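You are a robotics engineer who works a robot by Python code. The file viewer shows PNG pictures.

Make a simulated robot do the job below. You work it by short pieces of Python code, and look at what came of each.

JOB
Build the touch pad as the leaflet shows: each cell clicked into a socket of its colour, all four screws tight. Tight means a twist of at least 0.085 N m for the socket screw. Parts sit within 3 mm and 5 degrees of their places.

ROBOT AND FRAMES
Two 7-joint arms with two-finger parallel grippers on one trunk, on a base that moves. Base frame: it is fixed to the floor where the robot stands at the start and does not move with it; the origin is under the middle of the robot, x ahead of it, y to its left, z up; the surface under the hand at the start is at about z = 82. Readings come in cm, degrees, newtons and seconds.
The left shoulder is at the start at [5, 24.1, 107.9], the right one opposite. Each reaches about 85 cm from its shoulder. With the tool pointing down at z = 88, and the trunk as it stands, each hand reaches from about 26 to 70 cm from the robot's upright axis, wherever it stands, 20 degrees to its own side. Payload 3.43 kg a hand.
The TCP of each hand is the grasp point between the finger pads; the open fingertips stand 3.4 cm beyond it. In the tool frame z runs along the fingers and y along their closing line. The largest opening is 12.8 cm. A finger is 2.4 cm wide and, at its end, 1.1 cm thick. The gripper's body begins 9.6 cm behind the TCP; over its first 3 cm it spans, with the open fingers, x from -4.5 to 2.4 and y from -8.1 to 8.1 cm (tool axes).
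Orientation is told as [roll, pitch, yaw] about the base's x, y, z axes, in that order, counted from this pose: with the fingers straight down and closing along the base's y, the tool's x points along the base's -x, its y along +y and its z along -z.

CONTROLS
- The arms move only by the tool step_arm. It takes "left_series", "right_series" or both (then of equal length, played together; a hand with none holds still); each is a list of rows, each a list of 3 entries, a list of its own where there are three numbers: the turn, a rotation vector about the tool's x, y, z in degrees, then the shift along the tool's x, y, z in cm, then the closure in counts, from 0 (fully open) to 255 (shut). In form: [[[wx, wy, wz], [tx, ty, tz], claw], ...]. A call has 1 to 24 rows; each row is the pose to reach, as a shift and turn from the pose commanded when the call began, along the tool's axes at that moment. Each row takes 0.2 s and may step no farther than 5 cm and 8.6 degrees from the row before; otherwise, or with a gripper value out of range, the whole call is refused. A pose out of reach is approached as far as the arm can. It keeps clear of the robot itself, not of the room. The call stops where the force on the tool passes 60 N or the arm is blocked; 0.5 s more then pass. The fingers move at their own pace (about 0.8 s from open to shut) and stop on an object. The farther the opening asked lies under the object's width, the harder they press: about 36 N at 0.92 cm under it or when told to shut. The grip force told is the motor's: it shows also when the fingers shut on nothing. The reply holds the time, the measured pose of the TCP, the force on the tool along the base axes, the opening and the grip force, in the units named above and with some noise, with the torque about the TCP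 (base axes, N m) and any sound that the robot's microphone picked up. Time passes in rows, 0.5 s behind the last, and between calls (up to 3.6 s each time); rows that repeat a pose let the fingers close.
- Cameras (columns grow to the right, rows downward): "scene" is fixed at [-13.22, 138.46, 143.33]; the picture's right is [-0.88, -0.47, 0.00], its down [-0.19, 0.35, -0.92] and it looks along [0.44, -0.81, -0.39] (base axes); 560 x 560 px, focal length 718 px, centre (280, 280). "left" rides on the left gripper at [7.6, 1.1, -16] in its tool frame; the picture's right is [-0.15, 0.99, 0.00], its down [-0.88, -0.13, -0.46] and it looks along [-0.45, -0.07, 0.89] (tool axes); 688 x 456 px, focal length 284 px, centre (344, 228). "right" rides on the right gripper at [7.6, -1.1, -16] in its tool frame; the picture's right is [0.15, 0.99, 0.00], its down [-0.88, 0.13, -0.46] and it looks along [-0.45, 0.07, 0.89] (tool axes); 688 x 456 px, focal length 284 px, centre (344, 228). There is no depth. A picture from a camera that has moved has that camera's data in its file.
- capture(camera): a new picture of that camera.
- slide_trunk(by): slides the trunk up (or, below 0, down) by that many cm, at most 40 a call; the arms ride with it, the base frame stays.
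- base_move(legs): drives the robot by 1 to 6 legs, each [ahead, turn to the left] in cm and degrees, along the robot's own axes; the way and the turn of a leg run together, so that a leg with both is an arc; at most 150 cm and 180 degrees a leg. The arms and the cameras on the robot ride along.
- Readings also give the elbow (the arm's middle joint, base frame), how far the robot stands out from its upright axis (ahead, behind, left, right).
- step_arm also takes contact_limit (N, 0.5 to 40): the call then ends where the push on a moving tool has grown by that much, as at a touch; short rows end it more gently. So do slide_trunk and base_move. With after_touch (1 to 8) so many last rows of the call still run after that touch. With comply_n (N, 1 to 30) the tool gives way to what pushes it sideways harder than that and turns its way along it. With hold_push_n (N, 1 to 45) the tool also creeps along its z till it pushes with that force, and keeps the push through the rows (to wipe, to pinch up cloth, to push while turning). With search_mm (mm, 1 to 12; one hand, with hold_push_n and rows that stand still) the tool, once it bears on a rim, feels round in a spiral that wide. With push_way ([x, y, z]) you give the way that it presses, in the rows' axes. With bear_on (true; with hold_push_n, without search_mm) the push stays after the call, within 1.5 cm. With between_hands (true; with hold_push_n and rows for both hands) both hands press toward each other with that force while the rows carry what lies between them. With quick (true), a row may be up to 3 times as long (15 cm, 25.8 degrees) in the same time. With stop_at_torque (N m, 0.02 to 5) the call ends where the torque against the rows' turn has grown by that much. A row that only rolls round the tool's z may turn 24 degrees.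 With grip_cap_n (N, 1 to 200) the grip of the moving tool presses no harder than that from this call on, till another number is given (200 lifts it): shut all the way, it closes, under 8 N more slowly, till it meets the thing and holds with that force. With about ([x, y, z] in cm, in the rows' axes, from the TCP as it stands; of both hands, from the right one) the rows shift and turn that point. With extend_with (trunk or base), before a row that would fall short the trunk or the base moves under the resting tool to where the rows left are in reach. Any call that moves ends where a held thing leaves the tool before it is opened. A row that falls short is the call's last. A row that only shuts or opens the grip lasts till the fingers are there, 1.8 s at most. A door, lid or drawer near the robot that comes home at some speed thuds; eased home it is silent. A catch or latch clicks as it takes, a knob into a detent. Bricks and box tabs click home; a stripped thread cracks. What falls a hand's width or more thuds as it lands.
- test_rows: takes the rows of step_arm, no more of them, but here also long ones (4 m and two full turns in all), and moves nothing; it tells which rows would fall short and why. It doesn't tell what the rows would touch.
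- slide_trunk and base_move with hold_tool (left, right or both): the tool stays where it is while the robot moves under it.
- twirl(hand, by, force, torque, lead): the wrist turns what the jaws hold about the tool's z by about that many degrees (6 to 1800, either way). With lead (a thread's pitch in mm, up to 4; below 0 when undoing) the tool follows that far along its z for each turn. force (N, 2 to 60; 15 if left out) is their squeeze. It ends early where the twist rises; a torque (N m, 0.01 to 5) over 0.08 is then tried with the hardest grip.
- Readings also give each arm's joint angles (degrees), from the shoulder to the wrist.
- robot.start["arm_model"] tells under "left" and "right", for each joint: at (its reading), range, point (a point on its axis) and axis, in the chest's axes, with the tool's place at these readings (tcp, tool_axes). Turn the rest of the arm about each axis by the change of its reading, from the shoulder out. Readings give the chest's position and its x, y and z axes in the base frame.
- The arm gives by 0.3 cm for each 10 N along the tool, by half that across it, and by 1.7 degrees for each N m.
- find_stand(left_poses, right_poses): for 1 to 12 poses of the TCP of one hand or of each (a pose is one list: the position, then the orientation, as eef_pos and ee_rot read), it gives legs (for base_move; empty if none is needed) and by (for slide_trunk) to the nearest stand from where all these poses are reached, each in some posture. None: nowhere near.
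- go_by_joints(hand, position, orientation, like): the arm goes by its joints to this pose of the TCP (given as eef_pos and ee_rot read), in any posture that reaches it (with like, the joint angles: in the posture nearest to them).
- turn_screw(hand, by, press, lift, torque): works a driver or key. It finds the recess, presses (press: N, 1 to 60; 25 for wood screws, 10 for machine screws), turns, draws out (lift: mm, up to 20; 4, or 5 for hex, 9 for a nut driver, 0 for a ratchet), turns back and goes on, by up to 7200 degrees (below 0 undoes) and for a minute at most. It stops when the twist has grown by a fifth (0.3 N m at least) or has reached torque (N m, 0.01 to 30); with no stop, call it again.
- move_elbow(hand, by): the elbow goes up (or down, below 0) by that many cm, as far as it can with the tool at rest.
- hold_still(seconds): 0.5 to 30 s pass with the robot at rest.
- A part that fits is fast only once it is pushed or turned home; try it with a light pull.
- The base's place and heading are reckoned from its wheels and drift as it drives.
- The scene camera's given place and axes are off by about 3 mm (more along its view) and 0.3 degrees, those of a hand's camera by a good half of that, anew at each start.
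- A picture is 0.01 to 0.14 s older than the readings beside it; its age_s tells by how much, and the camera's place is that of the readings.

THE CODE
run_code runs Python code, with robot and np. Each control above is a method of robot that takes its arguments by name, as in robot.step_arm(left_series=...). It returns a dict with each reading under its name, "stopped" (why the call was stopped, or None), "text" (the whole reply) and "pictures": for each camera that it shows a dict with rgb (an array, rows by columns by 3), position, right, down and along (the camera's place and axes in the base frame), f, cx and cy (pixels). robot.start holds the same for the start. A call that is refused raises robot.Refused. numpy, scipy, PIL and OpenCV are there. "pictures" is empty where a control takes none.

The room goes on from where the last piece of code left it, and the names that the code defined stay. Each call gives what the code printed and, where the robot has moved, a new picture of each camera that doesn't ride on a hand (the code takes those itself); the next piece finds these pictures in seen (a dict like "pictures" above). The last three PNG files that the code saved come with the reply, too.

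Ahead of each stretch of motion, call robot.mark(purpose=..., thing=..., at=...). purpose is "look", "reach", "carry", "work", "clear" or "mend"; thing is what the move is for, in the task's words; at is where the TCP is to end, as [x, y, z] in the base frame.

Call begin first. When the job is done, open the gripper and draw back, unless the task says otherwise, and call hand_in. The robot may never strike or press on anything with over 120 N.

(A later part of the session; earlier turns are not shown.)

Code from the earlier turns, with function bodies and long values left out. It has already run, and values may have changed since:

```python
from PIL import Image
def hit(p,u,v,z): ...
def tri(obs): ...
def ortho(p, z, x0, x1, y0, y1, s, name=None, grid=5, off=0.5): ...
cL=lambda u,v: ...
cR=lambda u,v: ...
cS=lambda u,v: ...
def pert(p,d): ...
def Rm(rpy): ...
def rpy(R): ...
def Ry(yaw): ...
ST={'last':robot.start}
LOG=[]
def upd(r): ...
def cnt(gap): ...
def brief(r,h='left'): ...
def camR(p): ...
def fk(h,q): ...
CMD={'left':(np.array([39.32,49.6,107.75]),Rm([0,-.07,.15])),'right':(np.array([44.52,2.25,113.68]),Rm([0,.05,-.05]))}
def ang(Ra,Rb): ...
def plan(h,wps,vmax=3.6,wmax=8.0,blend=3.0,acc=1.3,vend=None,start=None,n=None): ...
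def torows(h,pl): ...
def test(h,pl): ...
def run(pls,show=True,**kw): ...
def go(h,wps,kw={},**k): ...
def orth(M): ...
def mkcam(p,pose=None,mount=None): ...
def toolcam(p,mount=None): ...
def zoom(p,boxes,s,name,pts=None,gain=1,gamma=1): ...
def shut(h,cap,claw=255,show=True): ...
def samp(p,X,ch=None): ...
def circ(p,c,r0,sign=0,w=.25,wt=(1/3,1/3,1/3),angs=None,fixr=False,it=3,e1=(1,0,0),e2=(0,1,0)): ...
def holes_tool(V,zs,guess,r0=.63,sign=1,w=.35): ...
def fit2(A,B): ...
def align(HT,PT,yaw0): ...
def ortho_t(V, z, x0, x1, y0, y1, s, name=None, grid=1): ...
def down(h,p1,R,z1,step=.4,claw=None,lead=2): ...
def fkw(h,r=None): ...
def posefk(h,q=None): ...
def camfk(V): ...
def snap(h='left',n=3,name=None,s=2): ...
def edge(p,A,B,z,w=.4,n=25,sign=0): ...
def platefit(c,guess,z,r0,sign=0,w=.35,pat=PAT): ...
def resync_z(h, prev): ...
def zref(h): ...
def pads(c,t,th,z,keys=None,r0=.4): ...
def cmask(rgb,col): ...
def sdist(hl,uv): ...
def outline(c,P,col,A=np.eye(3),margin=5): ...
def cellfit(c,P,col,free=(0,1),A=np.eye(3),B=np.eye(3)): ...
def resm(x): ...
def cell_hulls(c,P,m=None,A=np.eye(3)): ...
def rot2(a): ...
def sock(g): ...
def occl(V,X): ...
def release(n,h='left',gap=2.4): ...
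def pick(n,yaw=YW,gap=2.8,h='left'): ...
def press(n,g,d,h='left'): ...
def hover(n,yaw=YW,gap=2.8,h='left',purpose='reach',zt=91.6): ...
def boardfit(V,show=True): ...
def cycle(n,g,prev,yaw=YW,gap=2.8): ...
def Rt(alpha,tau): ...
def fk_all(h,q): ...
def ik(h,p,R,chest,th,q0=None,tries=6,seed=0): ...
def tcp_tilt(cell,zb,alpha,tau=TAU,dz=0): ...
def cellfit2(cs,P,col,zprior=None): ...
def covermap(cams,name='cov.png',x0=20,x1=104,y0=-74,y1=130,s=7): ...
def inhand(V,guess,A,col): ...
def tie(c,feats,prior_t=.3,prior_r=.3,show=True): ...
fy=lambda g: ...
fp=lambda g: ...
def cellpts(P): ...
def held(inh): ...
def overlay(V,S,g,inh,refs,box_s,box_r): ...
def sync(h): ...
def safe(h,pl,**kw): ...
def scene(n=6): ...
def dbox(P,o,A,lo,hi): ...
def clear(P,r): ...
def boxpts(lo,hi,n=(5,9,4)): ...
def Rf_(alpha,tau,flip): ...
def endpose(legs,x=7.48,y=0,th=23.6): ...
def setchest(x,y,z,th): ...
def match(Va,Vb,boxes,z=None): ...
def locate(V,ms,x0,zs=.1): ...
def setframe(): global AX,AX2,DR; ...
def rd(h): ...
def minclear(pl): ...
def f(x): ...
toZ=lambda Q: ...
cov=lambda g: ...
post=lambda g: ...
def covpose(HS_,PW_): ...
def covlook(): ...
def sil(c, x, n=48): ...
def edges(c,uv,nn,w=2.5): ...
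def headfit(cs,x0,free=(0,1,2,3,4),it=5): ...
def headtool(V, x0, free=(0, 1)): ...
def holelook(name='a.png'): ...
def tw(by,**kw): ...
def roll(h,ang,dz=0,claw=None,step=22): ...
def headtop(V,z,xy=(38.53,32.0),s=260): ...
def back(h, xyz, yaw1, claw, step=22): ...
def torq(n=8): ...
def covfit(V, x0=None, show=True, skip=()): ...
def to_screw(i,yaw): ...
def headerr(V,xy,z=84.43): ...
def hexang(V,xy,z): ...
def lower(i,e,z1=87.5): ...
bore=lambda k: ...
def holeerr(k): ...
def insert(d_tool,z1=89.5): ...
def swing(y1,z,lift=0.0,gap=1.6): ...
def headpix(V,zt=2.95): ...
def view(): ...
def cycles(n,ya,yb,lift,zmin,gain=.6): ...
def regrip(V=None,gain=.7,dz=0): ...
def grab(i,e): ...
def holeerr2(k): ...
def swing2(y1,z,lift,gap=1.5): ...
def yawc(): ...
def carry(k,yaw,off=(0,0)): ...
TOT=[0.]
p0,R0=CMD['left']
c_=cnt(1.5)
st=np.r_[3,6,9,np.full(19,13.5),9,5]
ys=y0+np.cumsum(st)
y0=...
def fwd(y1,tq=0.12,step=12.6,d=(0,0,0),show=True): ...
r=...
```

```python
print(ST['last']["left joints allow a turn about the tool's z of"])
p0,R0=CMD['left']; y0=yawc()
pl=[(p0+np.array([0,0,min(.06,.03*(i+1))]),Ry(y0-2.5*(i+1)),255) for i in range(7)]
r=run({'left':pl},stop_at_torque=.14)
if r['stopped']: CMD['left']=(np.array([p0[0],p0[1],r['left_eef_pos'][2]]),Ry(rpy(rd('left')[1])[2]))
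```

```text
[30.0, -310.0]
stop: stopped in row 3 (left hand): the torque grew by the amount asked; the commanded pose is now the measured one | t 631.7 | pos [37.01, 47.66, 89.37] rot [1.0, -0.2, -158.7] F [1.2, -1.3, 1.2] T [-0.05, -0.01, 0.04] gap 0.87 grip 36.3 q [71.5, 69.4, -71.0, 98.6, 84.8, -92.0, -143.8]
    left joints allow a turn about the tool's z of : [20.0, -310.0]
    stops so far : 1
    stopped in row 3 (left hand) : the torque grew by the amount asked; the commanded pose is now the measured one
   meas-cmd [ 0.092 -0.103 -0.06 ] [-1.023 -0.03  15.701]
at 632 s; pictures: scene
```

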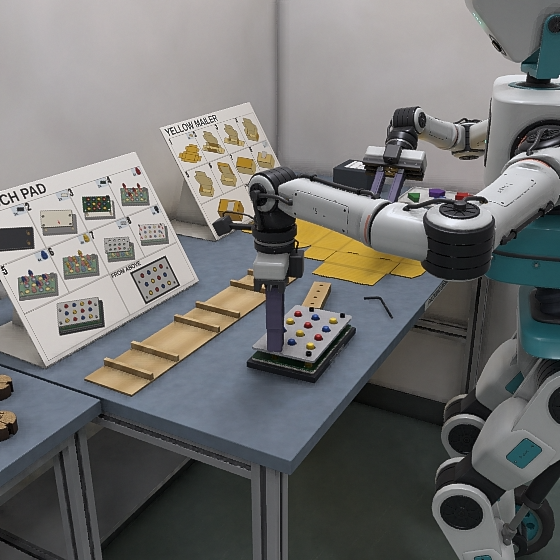

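```python
p0,R0=CMD['left']; y0=yawc()
pl=[(p0+np.array([0,0,min(.05,.025*(i+1))]),Ry(y0-2.6*(i+1)),255) for i in range(6)]
r=run({'left':pl},stop_at_torque=.19)
if r['stopped']: CMD['left']=(np.array([p0[0],p0[1],r['left_eef_pos'][2]]),Ry(rpy(rd('left')[1])[2]))
```

```text
stop: None | t 633.9 | pos [37.0, 47.69, 89.38] rot [1.2, 0.4, -173.9] F [0.8, 1.1, -0.6] T [0.03, -0.02, 0.09] gap 0.89 grip 35.8 q [71.2, 69.5, -70.6, 98.6, 84.9, -92.0, -159.1]
    left joints allow a turn about the tool's z of : [10.0, -330.0]
    stops so far : 1
   meas-cmd [ 0.082 -0.073 -0.04 ] [-1.157 -0.512  0.396]
at 634 s; pictures: scene
```

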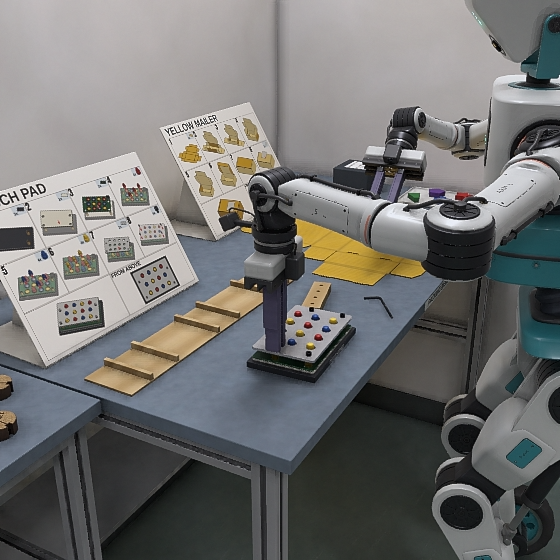

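```python
p0,R0=CMD['left']; y0=yawc()
pe=np.array([35.5,49.0,101.0])
robot.mark(purpose='clear',thing='touch pad',at=[float(v) for v in pe])
run({'left':[(p0,R0,cnt(1.6))]},grip_cap_n=200,show=False)
pl=plan('left',[((p0[0],p0[1],92.5),R0,cnt(1.6)),(pe,Ry(y0+30),0)],vmax=2.6,blend=1.5,acc=.9,vend=.7)
r=safe('left',pl)
VF=snap('left',name='l.png',n=5); VR=snap('right',name='r.png')
S=scene(); zoom(S,[(235,265,400,395)],8,'c.png',gamma=.7)
```

```text
stop: None | t 636.6 | pos [35.12, 49.43, 101.08] rot [1.3, -0.4, -143.7] F [-0.2, 0.4, 0.3] T [-0.01, 0.02, 0.01] gap 12.81 grip 0.1 q [81.8, 71.1, -62.6, 97.5, 91.1, -109.0, -130.9]
    left joints allow a turn about the tool's z of : [40.0, -300.0]
    stops so far : 1
   meas-cmd [0.199 0.131 0.08 ] [-1.29  -0.43   0.605]
at 637 s; pictures: scene, l.png, r.png, c.png
```

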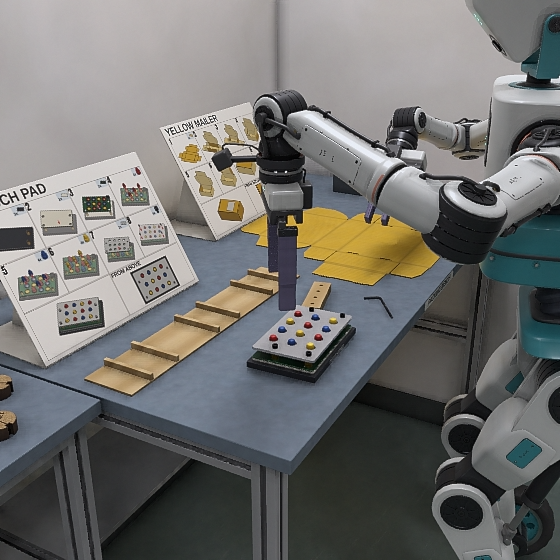

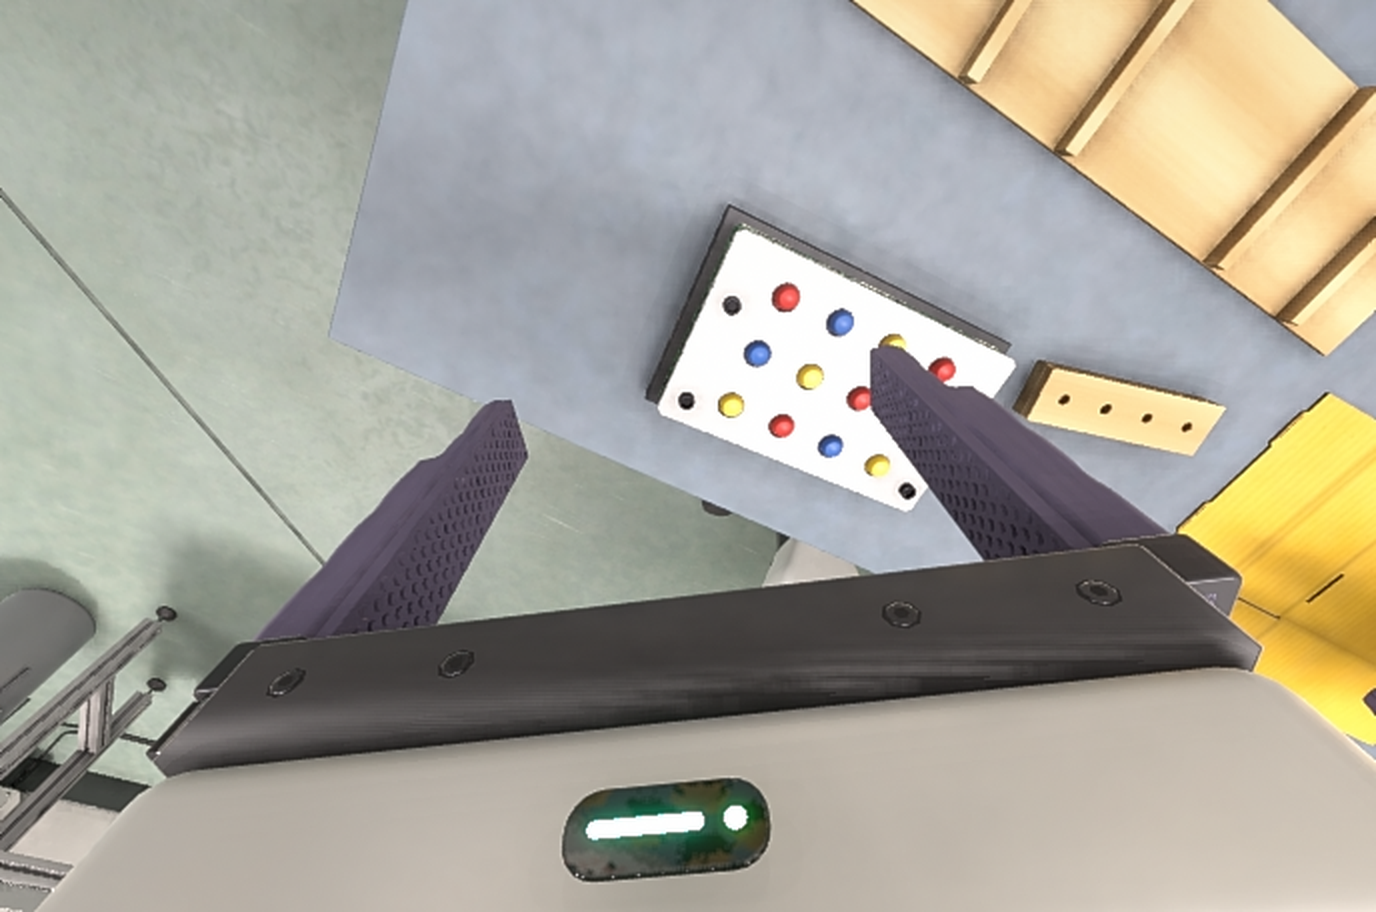

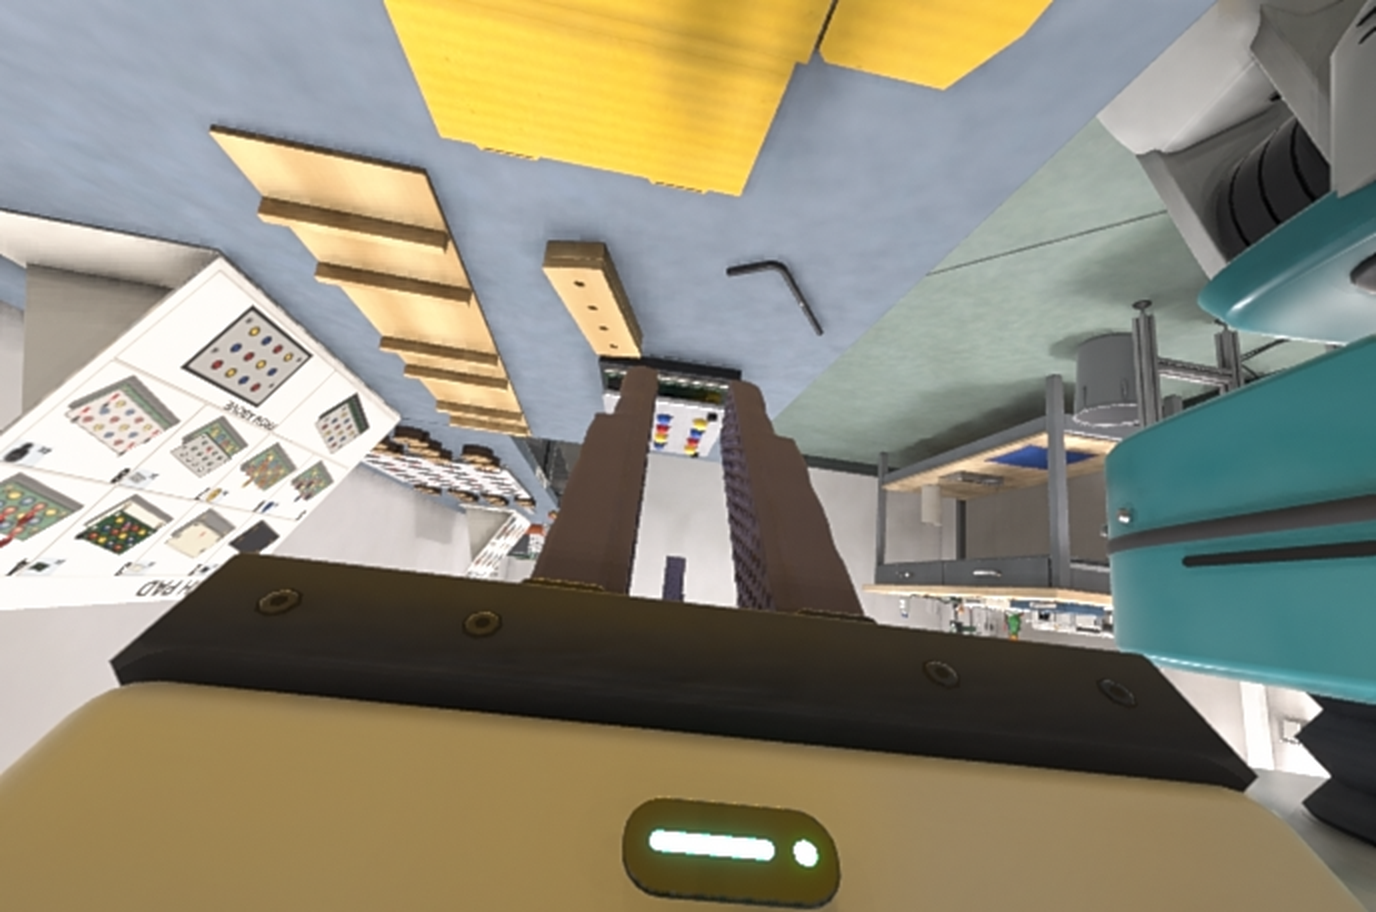

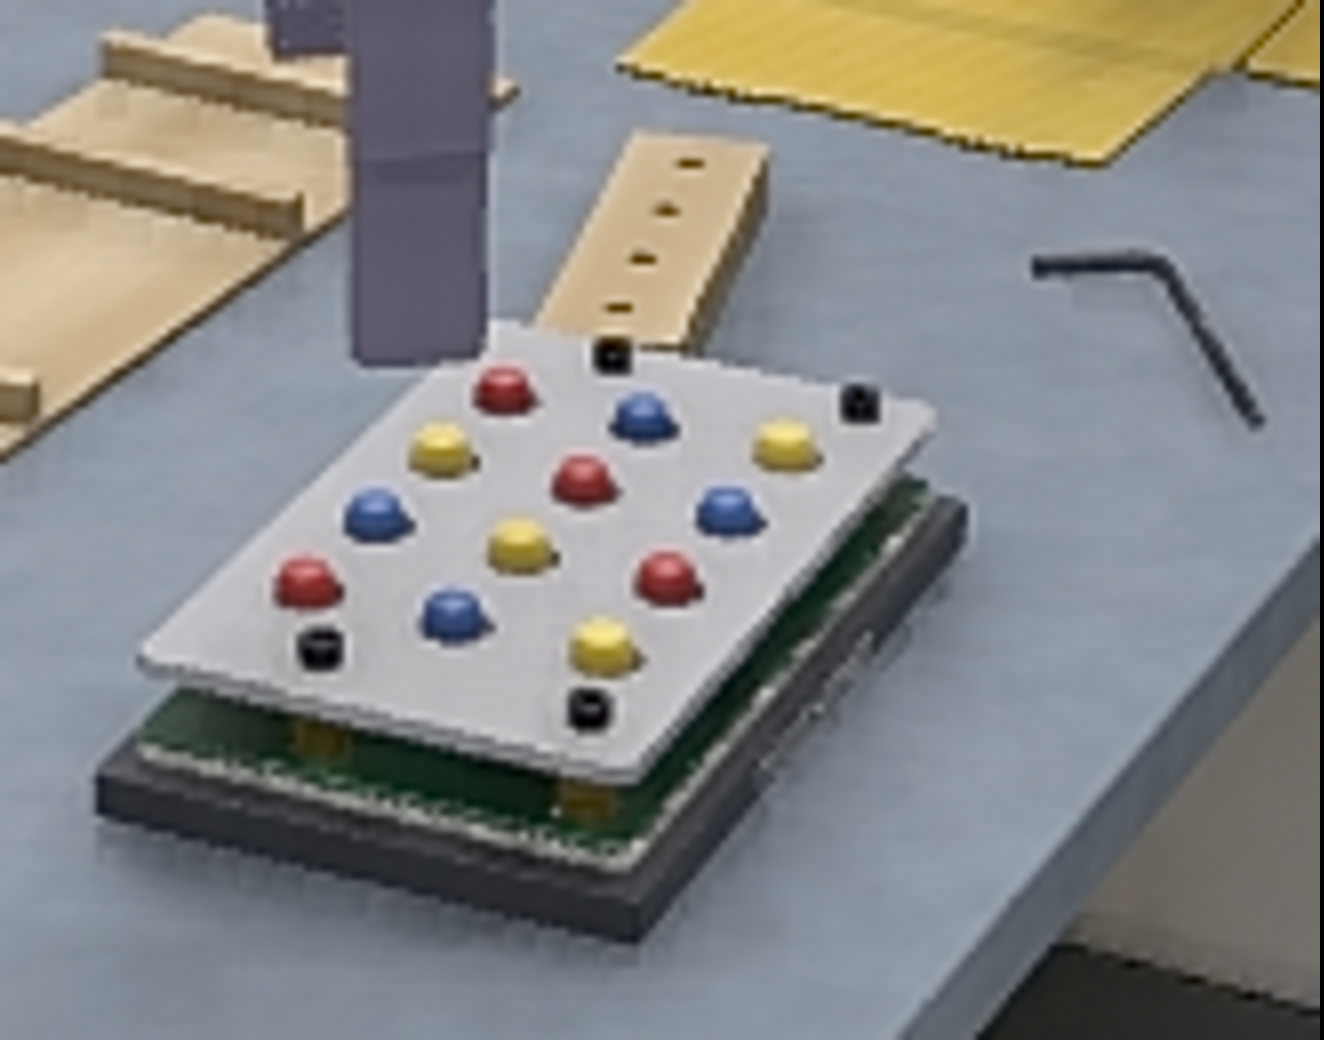

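```python
acc=np.mean([robot.capture(camera='scene')['pictures']['scene']['rgb'].astype(float) for _ in range(10)],0)
S=dict(scene()); S['rgb']=acc
zoom(S,[(95,150,205,310)],8,'a.png',gamma=1.2)
s0=robot.start['pictures']['scene']['rgb']
im=np.hstack([s0[90:480,:470],acc[90:480,:470].astype(np.uint8)]); Image.fromarray(im).resize((1645,682),Image.BICUBIC).save('b.png')
zoom(VR,[(0,140,210,300)],7,'c.png',gamma=1.4)
print([ (l['clock'],k,l[k]) for l in LOG if l.get('clock',0)>249 for k in l if 'sound' in k.lower() or 'hear' in k.lower() or 'crack' in str(l[k])])
print([ (l['clock'],k,l[k]) for l in LOG for k in l if k!='text' and ('sound' in k.lower() or 'hear' in k.lower())][:20])
```

```text
[]
[(38.7, 'heard', 'snap'), (48.5, 'heard', 'snap'), (63.1, 'heard', 'snap'), (78.5, 'heard', 'snap'), (90.9, 'heard', 'snap'), (102.8, 'heard', 'snap'), (114.7, 'heard', 'snap'), (147.1, 'heard', 'snap'), (168.1, 'heard', 'snap'), (184.1, 'heard', 'snap'), (195.2, 'heard', 'snap'), (238.7, 'heard', 'snap')]
at 637 s; pictures: a.png, b.png, c.png
```

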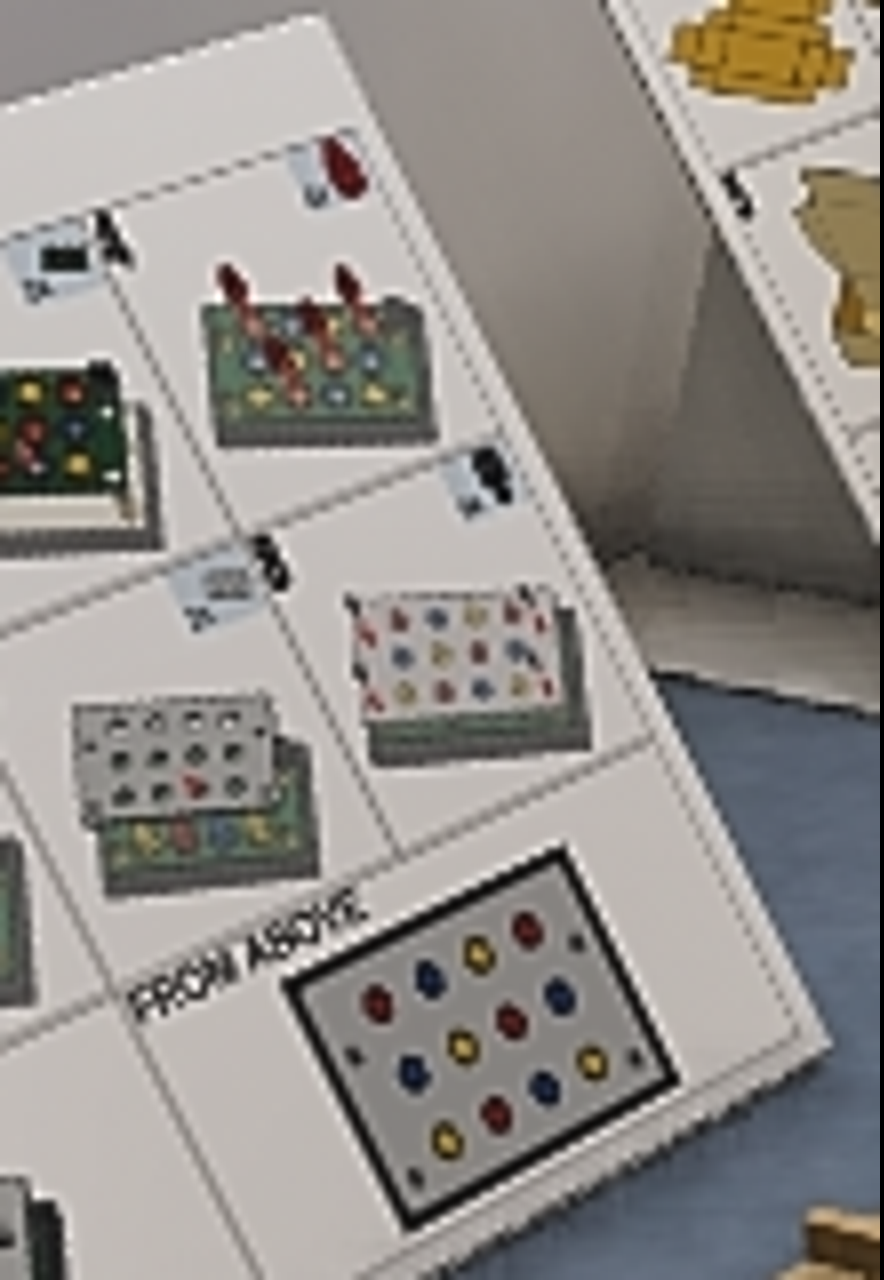

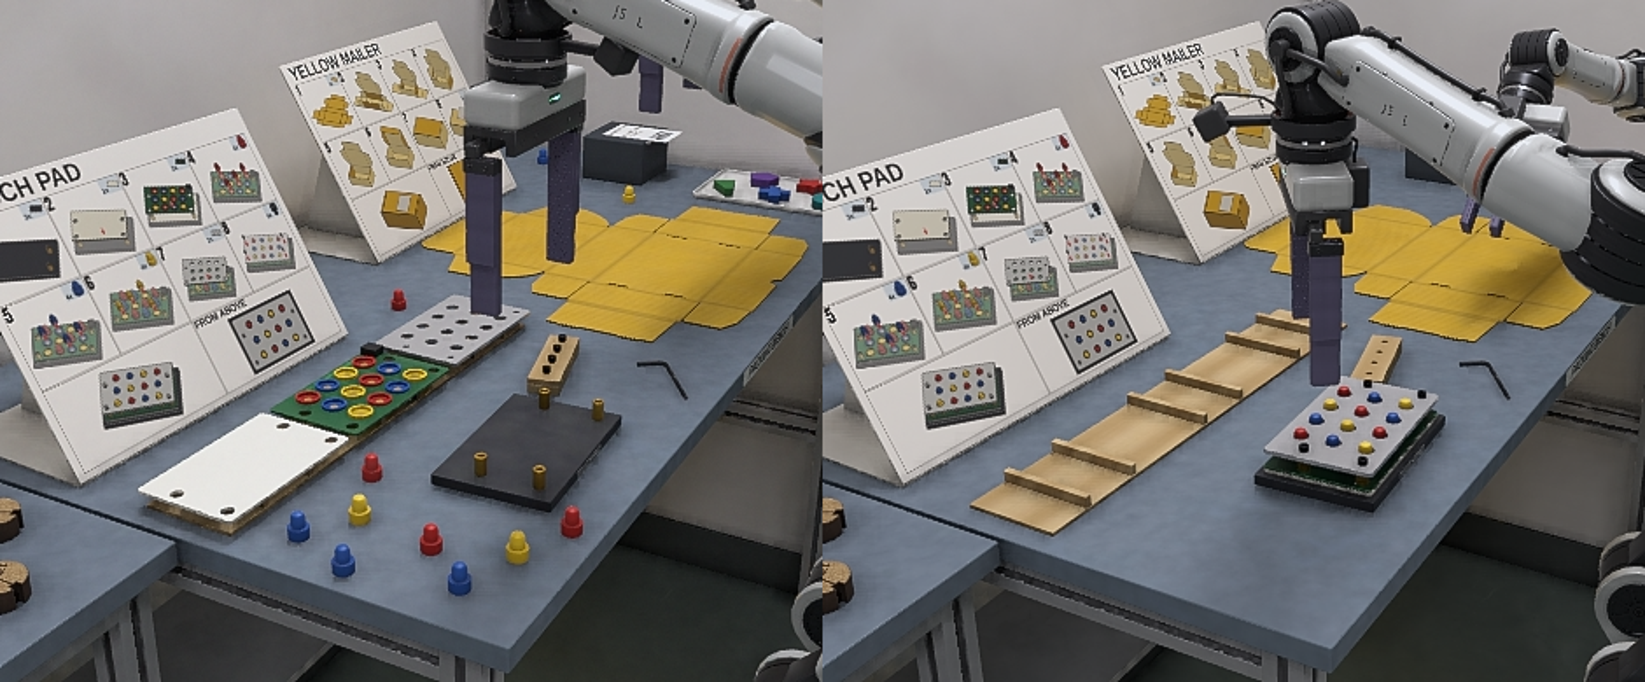

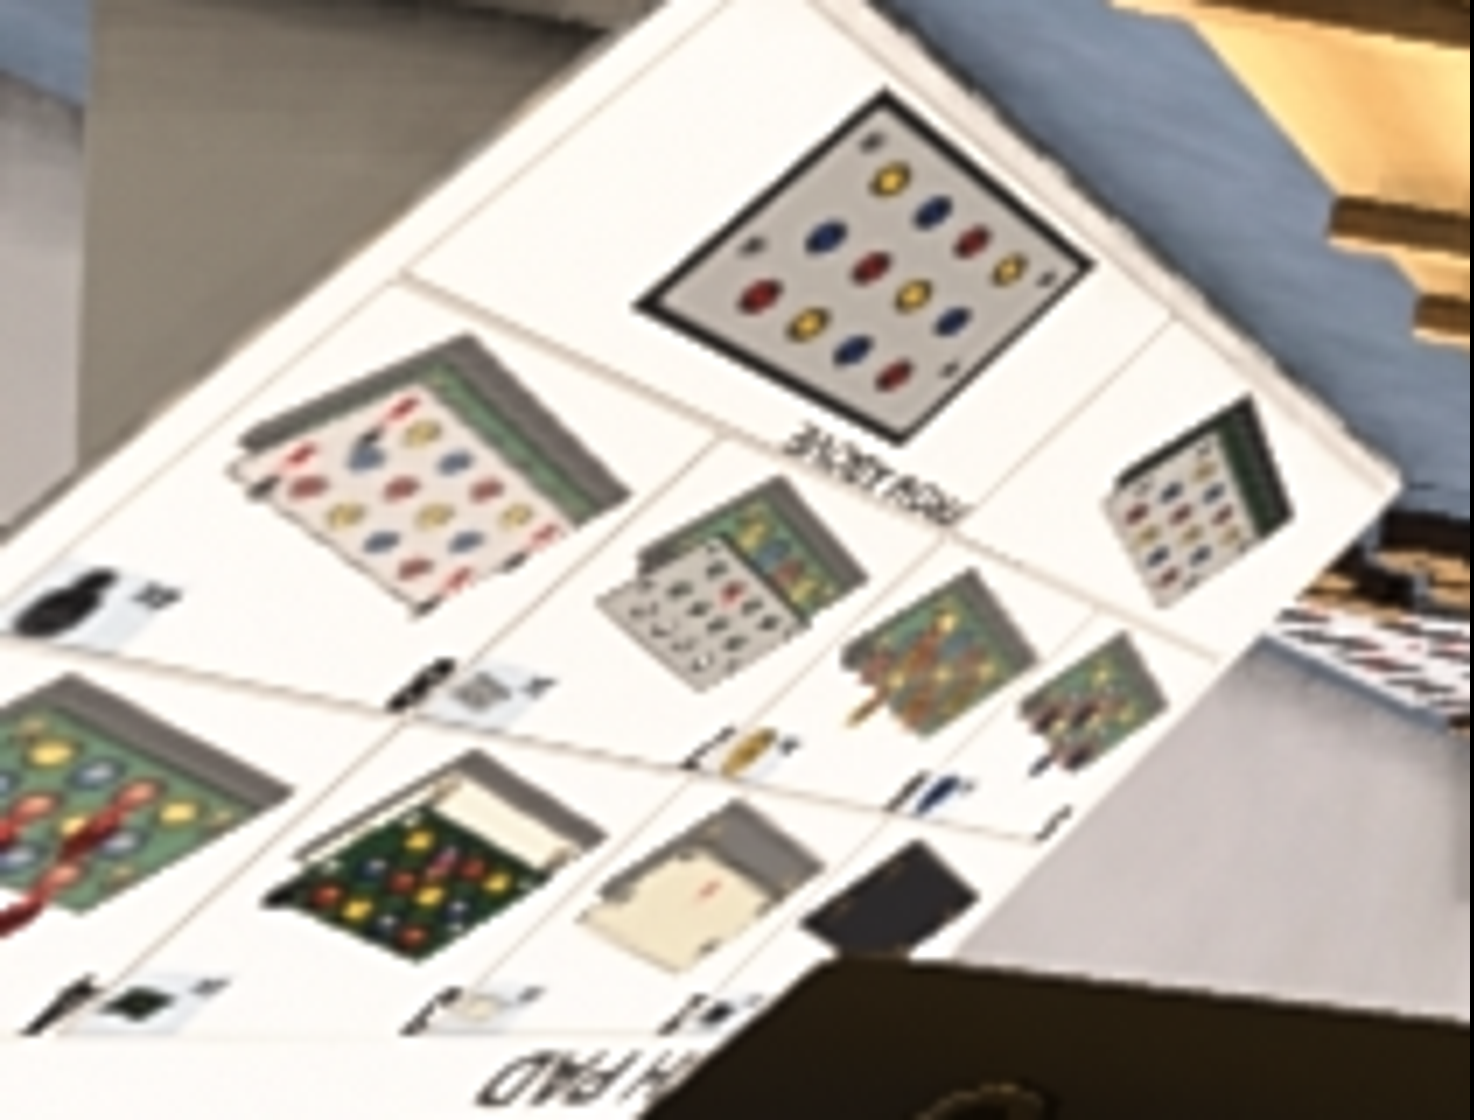

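Request:
hand_in()

```text
Handed in.
```

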